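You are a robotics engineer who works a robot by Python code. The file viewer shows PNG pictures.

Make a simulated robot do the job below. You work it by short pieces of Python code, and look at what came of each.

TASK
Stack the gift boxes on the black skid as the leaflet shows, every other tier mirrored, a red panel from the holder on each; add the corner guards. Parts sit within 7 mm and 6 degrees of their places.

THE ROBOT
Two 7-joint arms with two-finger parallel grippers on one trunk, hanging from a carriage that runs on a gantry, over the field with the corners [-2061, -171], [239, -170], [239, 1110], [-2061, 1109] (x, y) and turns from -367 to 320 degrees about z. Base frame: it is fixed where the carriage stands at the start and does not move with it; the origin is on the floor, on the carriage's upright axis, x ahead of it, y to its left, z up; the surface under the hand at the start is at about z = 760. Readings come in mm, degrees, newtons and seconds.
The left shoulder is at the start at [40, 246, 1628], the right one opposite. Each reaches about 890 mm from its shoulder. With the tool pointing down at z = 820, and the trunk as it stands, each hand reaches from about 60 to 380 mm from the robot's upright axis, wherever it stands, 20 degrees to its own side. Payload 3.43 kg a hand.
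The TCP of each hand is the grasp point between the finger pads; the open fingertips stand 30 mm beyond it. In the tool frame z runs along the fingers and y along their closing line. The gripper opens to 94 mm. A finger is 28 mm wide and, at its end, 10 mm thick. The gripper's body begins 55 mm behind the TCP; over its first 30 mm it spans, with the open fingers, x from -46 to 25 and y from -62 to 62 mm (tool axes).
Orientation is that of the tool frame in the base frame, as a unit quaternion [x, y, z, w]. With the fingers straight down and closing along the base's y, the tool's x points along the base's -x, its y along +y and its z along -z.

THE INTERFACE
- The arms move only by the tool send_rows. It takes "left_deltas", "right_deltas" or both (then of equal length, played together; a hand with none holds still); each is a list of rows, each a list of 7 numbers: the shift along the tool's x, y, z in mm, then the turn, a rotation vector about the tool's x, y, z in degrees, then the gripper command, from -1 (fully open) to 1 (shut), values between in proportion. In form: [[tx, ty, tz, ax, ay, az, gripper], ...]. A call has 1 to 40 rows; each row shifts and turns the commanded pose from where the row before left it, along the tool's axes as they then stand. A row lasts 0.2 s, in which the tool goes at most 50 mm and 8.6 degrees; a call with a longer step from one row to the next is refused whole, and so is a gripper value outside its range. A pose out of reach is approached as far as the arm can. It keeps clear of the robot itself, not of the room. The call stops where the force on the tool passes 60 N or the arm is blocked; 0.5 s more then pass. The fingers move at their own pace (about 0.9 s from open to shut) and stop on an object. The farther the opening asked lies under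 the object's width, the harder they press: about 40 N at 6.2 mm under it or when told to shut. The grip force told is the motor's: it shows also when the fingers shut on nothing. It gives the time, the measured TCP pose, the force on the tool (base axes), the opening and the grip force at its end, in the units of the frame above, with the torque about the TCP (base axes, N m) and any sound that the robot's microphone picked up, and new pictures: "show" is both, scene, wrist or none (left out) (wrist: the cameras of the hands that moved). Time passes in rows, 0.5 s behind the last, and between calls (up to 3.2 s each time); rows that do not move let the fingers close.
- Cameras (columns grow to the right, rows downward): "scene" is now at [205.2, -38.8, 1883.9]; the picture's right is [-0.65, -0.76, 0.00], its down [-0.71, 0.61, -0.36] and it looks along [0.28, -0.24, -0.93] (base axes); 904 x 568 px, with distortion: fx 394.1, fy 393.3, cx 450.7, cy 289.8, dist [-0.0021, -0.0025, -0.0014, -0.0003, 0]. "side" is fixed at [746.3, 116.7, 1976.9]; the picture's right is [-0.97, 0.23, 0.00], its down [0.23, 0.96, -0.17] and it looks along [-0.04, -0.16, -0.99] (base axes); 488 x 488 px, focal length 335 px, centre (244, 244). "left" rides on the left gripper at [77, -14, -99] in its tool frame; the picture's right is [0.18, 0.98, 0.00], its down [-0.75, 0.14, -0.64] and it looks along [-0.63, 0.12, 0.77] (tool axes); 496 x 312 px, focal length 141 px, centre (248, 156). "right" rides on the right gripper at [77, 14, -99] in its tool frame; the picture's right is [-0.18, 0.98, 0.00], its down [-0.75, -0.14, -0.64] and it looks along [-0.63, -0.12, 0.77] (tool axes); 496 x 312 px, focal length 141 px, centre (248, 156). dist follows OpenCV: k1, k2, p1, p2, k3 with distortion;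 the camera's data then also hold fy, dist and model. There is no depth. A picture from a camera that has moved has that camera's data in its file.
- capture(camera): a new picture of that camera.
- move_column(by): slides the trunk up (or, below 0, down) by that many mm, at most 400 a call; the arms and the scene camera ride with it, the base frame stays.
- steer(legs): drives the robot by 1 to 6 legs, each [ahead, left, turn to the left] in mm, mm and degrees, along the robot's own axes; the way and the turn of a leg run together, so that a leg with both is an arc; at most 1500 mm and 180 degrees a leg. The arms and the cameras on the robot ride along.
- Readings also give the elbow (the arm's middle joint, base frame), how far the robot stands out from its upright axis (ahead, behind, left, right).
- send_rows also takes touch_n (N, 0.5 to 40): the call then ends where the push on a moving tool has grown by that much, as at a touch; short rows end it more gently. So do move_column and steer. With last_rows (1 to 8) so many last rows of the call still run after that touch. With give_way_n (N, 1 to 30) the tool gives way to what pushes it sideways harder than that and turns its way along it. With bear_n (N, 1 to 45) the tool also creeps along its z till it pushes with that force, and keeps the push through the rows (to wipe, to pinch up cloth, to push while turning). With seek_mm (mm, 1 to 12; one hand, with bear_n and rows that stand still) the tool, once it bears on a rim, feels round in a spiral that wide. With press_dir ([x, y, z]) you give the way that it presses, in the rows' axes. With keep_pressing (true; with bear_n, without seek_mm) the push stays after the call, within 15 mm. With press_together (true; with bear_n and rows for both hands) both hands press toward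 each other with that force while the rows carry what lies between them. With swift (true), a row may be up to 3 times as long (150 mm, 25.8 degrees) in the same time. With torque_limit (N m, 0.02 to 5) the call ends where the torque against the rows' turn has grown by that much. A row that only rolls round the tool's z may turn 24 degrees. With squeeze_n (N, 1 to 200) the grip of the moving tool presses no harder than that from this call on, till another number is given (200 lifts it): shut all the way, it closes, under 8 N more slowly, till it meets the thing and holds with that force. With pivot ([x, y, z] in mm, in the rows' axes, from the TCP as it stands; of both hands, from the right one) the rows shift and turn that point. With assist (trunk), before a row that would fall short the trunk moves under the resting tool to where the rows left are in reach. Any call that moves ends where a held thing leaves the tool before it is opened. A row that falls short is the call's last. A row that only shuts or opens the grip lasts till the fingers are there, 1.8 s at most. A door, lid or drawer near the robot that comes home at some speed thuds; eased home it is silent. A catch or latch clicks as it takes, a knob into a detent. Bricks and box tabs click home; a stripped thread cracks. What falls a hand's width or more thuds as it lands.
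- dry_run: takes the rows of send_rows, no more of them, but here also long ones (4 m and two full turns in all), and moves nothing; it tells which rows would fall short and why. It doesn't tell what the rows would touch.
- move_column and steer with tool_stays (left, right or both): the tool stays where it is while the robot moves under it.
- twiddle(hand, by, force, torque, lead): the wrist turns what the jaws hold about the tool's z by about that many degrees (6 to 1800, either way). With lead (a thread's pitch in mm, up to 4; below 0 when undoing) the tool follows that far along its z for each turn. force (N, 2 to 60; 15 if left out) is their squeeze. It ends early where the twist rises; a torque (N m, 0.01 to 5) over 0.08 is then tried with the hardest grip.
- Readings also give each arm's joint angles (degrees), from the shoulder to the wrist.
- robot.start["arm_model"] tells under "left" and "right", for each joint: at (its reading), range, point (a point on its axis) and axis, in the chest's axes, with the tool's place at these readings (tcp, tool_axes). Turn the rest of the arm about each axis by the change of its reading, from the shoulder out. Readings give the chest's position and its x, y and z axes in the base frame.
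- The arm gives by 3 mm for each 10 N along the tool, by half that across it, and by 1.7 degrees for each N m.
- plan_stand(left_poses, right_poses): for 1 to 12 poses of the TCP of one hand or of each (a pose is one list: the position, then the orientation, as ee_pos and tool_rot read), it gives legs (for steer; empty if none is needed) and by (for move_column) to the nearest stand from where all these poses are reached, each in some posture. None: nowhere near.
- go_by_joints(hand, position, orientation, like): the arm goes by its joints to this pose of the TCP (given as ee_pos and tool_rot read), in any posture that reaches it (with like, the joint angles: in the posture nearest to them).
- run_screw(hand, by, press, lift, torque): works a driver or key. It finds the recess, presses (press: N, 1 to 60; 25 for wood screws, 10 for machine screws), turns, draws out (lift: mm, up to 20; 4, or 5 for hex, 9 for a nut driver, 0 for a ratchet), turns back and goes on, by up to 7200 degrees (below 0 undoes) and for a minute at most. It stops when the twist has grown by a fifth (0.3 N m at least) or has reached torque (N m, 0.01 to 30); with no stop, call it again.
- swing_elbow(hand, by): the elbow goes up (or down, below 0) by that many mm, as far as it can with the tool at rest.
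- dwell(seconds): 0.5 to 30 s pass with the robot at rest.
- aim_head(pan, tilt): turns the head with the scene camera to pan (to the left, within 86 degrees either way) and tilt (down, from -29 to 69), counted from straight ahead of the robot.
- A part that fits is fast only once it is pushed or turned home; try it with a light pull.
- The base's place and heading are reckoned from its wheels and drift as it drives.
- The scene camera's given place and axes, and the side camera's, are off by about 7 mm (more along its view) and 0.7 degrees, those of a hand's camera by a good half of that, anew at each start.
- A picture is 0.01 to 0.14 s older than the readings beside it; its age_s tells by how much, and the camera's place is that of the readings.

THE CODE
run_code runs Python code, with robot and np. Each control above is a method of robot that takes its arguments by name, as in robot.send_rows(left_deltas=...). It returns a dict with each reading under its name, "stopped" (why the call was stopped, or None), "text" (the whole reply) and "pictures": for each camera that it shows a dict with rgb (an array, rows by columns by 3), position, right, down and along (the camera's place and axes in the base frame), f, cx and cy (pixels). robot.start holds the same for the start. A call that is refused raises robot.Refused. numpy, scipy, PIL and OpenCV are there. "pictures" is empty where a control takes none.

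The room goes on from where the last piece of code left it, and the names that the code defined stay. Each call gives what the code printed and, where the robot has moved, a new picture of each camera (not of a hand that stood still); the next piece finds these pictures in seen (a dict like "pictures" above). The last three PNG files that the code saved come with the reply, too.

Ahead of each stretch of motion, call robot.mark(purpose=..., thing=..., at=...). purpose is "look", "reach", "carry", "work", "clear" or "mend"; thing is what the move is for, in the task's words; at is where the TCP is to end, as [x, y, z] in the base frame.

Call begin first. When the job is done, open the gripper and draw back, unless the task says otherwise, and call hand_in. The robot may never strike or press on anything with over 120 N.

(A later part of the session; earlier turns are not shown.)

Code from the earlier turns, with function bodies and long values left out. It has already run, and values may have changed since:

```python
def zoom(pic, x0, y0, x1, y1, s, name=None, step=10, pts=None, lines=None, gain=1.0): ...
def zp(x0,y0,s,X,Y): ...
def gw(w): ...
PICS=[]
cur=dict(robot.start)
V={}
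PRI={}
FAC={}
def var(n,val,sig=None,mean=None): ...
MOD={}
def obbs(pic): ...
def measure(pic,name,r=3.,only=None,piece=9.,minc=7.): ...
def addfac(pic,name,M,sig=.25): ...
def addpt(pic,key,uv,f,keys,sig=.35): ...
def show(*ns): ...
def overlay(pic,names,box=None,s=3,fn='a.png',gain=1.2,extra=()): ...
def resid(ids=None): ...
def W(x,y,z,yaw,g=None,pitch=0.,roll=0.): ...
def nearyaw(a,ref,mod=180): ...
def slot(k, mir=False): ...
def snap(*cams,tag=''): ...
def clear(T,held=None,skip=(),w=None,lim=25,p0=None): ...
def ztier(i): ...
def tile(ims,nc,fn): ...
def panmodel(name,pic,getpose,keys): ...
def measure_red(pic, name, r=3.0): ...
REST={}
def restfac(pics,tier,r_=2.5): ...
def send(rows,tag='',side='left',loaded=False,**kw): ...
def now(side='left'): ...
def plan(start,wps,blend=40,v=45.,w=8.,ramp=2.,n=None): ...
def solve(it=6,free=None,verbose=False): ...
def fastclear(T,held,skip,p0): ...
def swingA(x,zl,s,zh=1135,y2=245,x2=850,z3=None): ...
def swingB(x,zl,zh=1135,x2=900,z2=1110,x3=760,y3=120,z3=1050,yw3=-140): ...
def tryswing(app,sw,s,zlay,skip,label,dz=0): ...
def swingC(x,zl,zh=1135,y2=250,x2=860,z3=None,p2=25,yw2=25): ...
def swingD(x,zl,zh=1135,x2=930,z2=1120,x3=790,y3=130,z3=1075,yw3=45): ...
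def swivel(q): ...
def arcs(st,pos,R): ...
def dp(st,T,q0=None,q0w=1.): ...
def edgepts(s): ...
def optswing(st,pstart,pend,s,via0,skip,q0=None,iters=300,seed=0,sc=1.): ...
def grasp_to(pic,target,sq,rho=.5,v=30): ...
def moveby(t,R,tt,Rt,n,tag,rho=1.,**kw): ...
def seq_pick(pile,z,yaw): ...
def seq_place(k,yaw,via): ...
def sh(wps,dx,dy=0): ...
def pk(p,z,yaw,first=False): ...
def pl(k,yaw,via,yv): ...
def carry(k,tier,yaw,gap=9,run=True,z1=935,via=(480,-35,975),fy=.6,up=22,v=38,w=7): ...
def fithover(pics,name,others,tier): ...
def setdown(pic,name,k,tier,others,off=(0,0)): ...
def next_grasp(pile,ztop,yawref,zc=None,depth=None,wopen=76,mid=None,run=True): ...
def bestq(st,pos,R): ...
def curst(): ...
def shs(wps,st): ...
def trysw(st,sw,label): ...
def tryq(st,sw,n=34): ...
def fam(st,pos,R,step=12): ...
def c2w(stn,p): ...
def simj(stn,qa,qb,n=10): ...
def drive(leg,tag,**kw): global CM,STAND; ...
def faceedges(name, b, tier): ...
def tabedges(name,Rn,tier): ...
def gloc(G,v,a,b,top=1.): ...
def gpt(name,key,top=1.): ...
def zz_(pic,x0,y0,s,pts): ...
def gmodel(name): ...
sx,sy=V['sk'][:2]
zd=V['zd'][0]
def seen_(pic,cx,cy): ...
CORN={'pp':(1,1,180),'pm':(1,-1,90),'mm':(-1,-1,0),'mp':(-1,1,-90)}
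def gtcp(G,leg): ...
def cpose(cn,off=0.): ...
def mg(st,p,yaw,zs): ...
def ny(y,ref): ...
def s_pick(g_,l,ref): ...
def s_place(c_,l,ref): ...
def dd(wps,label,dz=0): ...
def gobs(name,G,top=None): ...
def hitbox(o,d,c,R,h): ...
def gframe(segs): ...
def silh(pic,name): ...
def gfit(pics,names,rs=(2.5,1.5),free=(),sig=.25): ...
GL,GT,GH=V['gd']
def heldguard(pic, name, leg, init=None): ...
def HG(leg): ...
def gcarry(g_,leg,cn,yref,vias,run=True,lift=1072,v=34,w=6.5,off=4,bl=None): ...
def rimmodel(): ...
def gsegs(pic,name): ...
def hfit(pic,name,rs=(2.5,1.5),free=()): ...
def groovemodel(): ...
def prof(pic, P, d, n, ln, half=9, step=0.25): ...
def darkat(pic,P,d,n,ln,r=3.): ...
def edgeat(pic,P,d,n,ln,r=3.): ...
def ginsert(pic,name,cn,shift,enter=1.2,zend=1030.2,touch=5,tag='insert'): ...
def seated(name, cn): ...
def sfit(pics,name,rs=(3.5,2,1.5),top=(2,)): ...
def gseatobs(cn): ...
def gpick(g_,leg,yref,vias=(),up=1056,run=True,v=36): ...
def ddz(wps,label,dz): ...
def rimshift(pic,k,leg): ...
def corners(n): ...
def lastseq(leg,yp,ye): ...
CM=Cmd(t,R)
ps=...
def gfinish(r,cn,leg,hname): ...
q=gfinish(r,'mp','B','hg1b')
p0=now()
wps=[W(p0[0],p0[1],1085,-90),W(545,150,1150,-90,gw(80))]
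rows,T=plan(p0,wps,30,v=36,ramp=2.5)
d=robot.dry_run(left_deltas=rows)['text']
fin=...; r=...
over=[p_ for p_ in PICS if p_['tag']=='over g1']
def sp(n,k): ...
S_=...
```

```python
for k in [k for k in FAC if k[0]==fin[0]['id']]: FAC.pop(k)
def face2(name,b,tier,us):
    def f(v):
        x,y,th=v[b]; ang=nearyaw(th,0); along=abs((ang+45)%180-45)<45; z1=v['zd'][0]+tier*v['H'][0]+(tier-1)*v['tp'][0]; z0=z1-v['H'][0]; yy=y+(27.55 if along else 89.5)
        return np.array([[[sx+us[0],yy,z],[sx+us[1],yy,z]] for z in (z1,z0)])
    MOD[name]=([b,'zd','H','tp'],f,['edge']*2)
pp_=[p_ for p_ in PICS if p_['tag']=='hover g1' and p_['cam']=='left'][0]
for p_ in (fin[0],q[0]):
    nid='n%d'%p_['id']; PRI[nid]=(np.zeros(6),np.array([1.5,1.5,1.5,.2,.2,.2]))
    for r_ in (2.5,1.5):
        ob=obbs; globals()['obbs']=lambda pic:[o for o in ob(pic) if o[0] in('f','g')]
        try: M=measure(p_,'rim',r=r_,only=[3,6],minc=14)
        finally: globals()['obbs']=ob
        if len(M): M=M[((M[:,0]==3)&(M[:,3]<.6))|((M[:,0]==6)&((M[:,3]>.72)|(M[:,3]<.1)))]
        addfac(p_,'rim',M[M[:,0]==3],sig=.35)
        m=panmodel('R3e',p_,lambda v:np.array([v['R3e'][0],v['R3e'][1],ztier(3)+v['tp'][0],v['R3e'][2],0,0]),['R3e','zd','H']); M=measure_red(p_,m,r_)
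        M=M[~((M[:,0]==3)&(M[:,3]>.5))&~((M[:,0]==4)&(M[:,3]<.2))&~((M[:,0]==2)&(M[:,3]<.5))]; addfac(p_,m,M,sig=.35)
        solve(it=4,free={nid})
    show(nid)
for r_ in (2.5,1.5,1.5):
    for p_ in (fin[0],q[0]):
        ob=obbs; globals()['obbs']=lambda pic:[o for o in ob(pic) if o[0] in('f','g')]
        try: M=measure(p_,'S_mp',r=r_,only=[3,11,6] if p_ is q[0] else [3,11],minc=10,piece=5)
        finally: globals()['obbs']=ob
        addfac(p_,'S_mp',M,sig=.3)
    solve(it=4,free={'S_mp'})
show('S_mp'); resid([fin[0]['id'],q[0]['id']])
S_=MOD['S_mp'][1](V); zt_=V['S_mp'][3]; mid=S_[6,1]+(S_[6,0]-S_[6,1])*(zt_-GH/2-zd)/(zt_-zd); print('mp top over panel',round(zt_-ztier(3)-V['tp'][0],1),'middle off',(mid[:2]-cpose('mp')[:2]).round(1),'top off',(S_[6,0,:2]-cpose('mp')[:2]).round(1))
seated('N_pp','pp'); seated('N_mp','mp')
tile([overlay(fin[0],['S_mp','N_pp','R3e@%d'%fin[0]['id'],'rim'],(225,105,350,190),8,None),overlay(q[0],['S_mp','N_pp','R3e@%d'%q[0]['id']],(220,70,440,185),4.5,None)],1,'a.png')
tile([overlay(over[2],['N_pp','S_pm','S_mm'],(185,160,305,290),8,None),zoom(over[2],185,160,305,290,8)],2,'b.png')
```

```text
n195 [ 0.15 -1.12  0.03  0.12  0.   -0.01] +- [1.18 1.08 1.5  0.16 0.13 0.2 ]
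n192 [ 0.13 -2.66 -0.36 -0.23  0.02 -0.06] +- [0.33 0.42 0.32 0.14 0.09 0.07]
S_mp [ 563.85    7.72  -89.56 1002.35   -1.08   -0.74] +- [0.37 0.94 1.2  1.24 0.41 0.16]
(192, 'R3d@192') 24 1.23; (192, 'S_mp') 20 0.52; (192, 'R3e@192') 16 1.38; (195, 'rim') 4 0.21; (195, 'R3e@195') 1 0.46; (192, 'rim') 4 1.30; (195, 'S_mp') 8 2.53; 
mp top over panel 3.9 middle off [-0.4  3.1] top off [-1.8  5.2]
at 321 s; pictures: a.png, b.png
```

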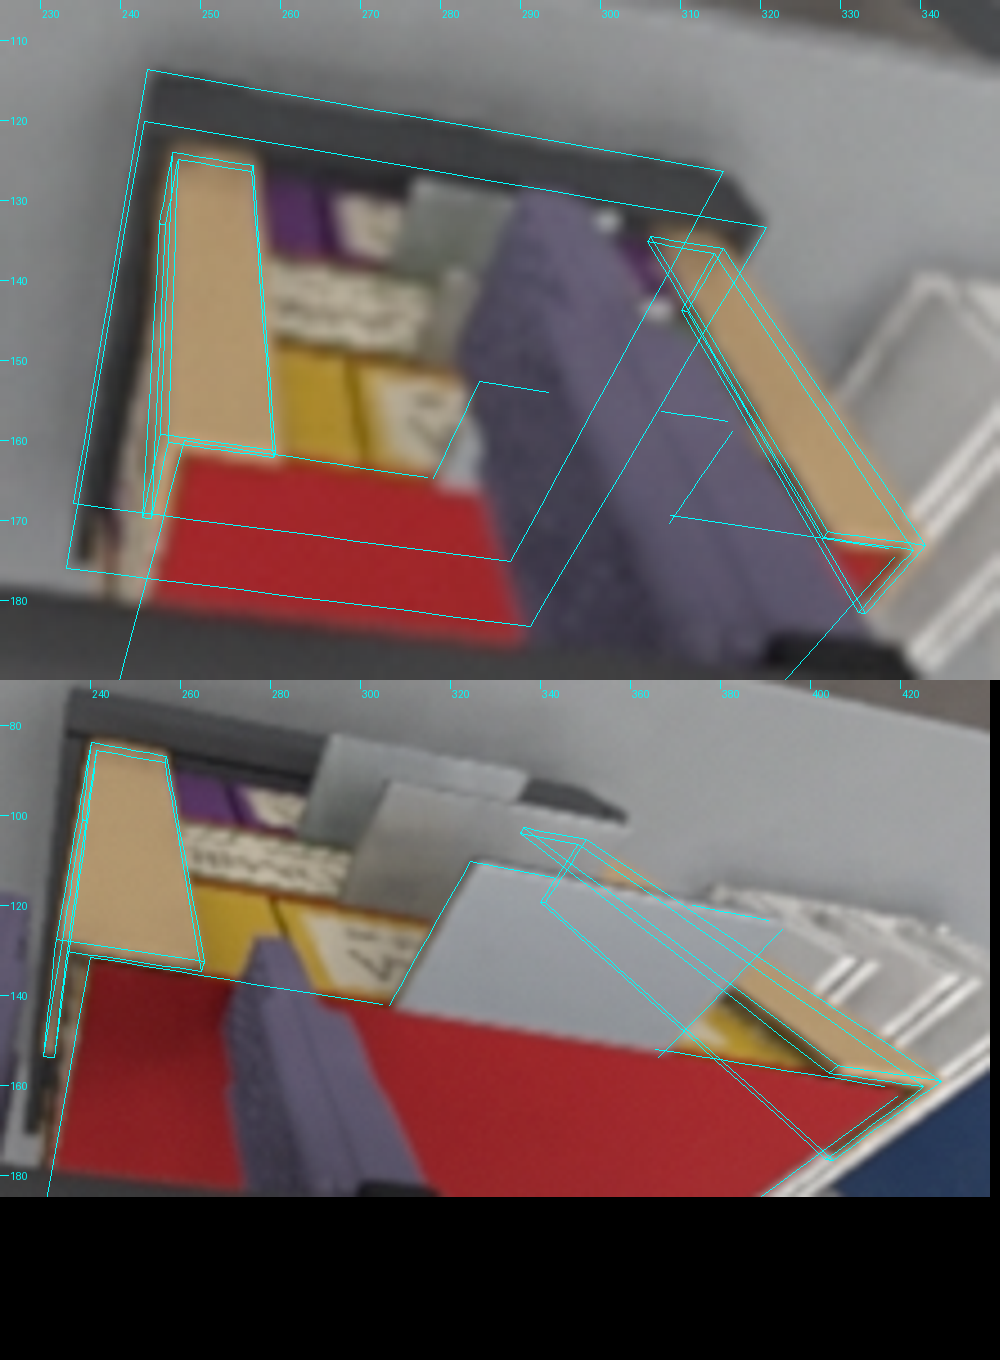

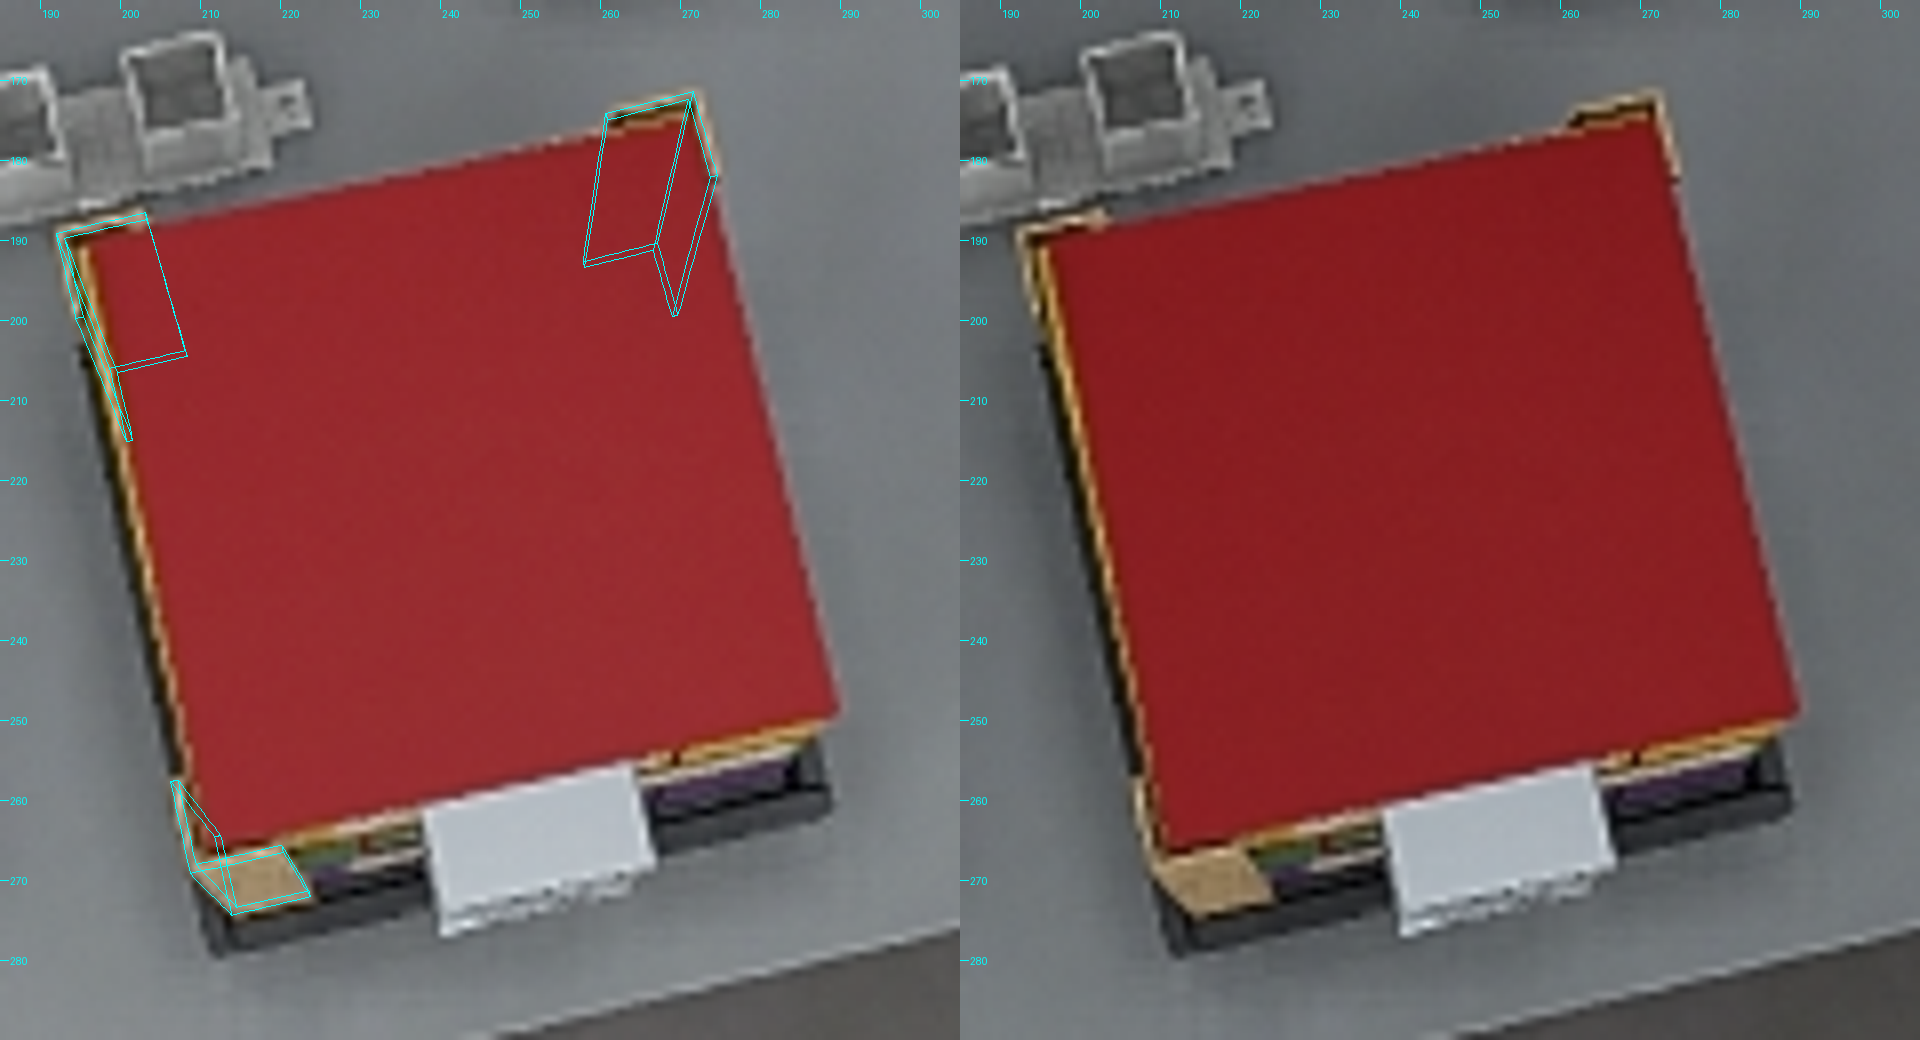

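```python
from PIL import Image
for c in ['scene','side','left']:
    r = robot.capture(camera=c)
    im = Image.fromarray(np.asarray(r['pictures'][c]['rgb']).astype(np.uint8))
    im = im.resize((im.width*2, im.height*2), Image.LANCZOS)
    im.save(f'final_{c}.png')
print(r['text'][:1500])
```

```text
taken
at 321 s; pictures: final_scene.png, final_side.png, final_left.png
```

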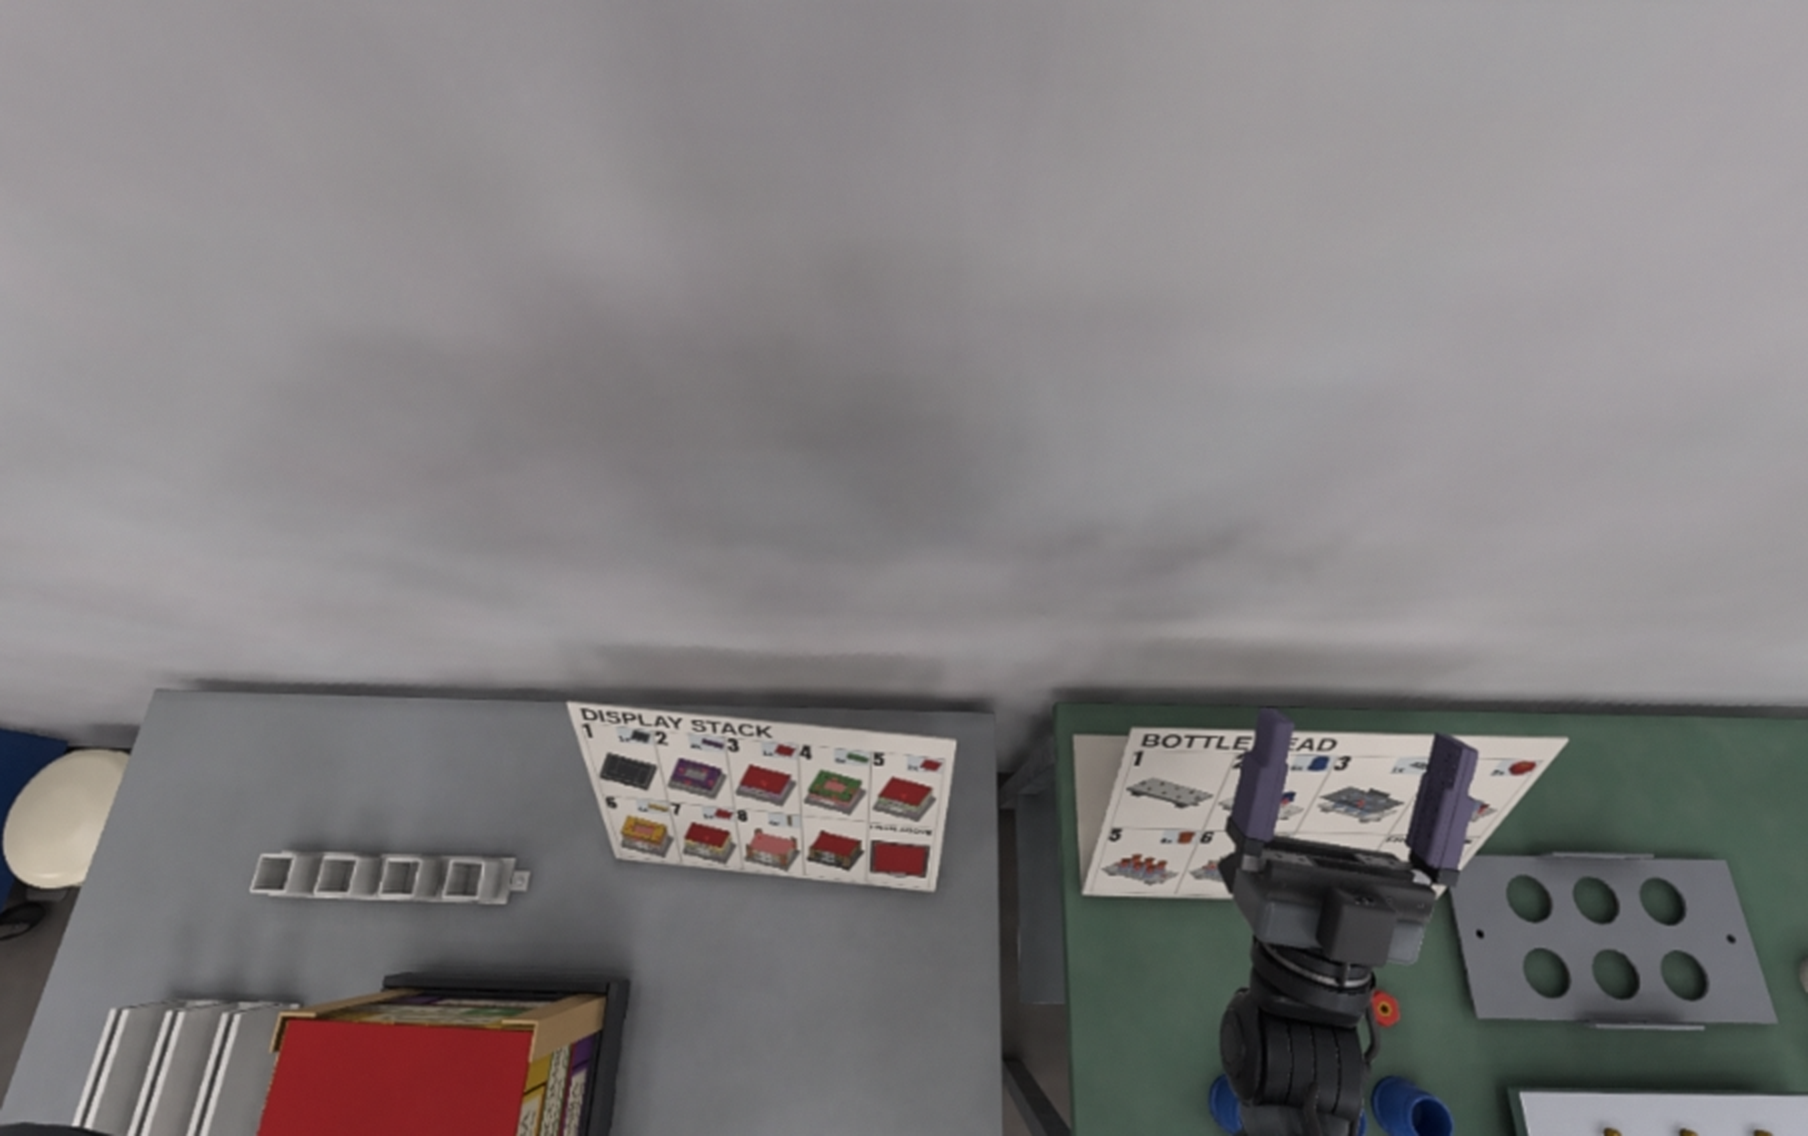

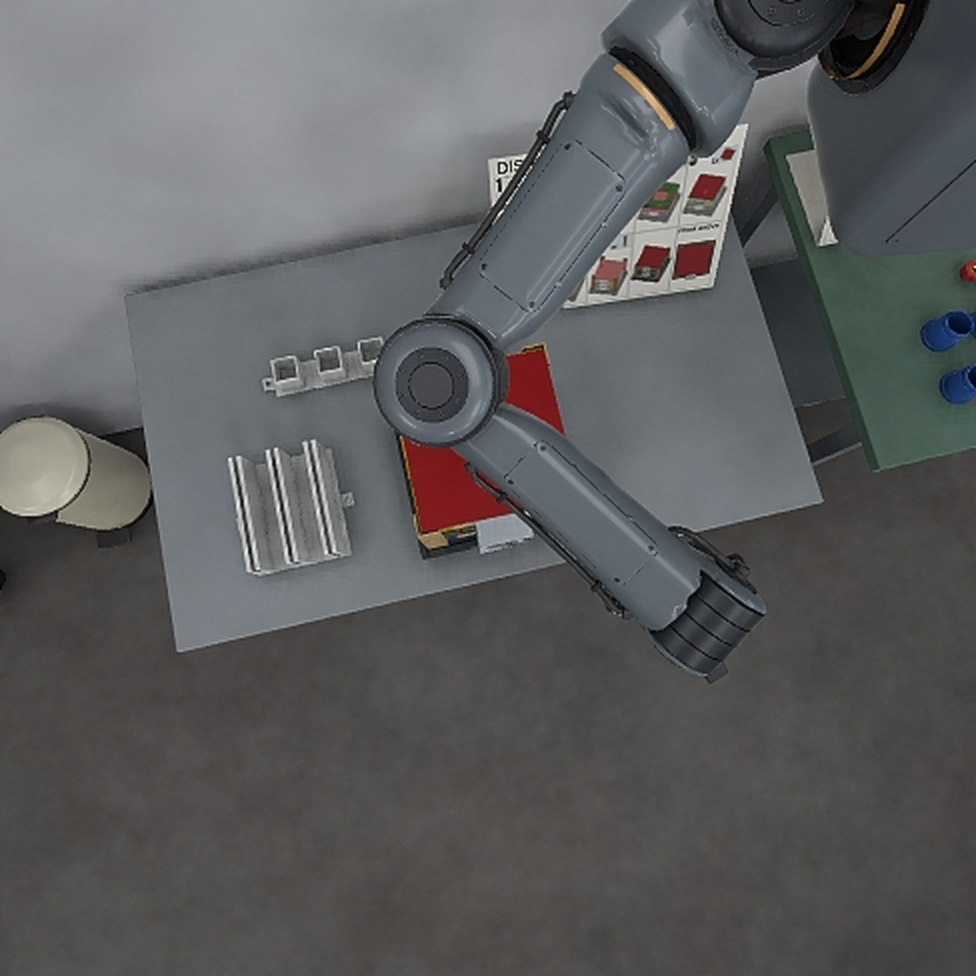

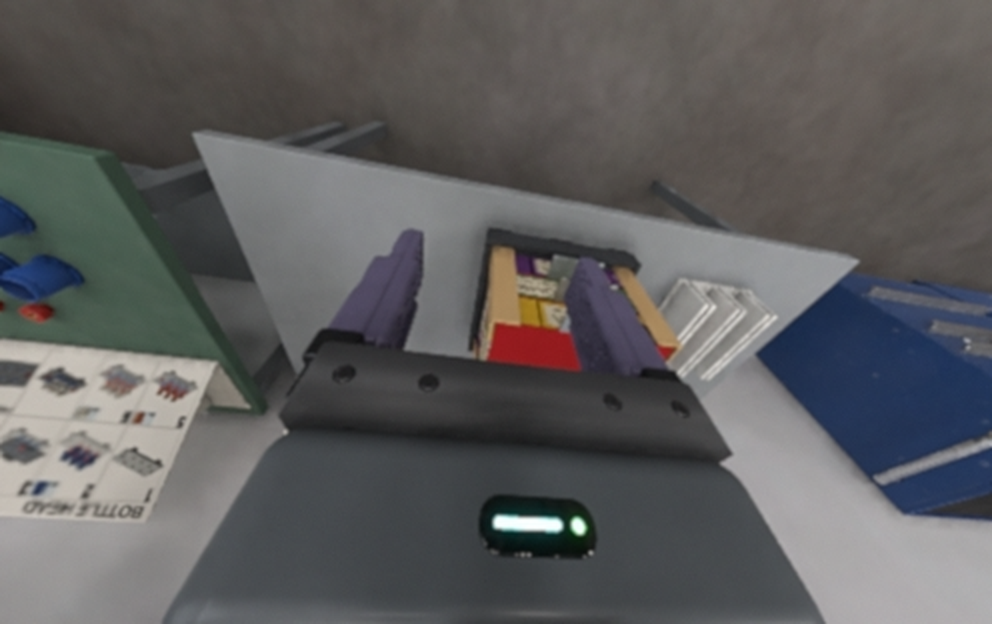

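Request:
hand_in()

```text
Handed in.
```

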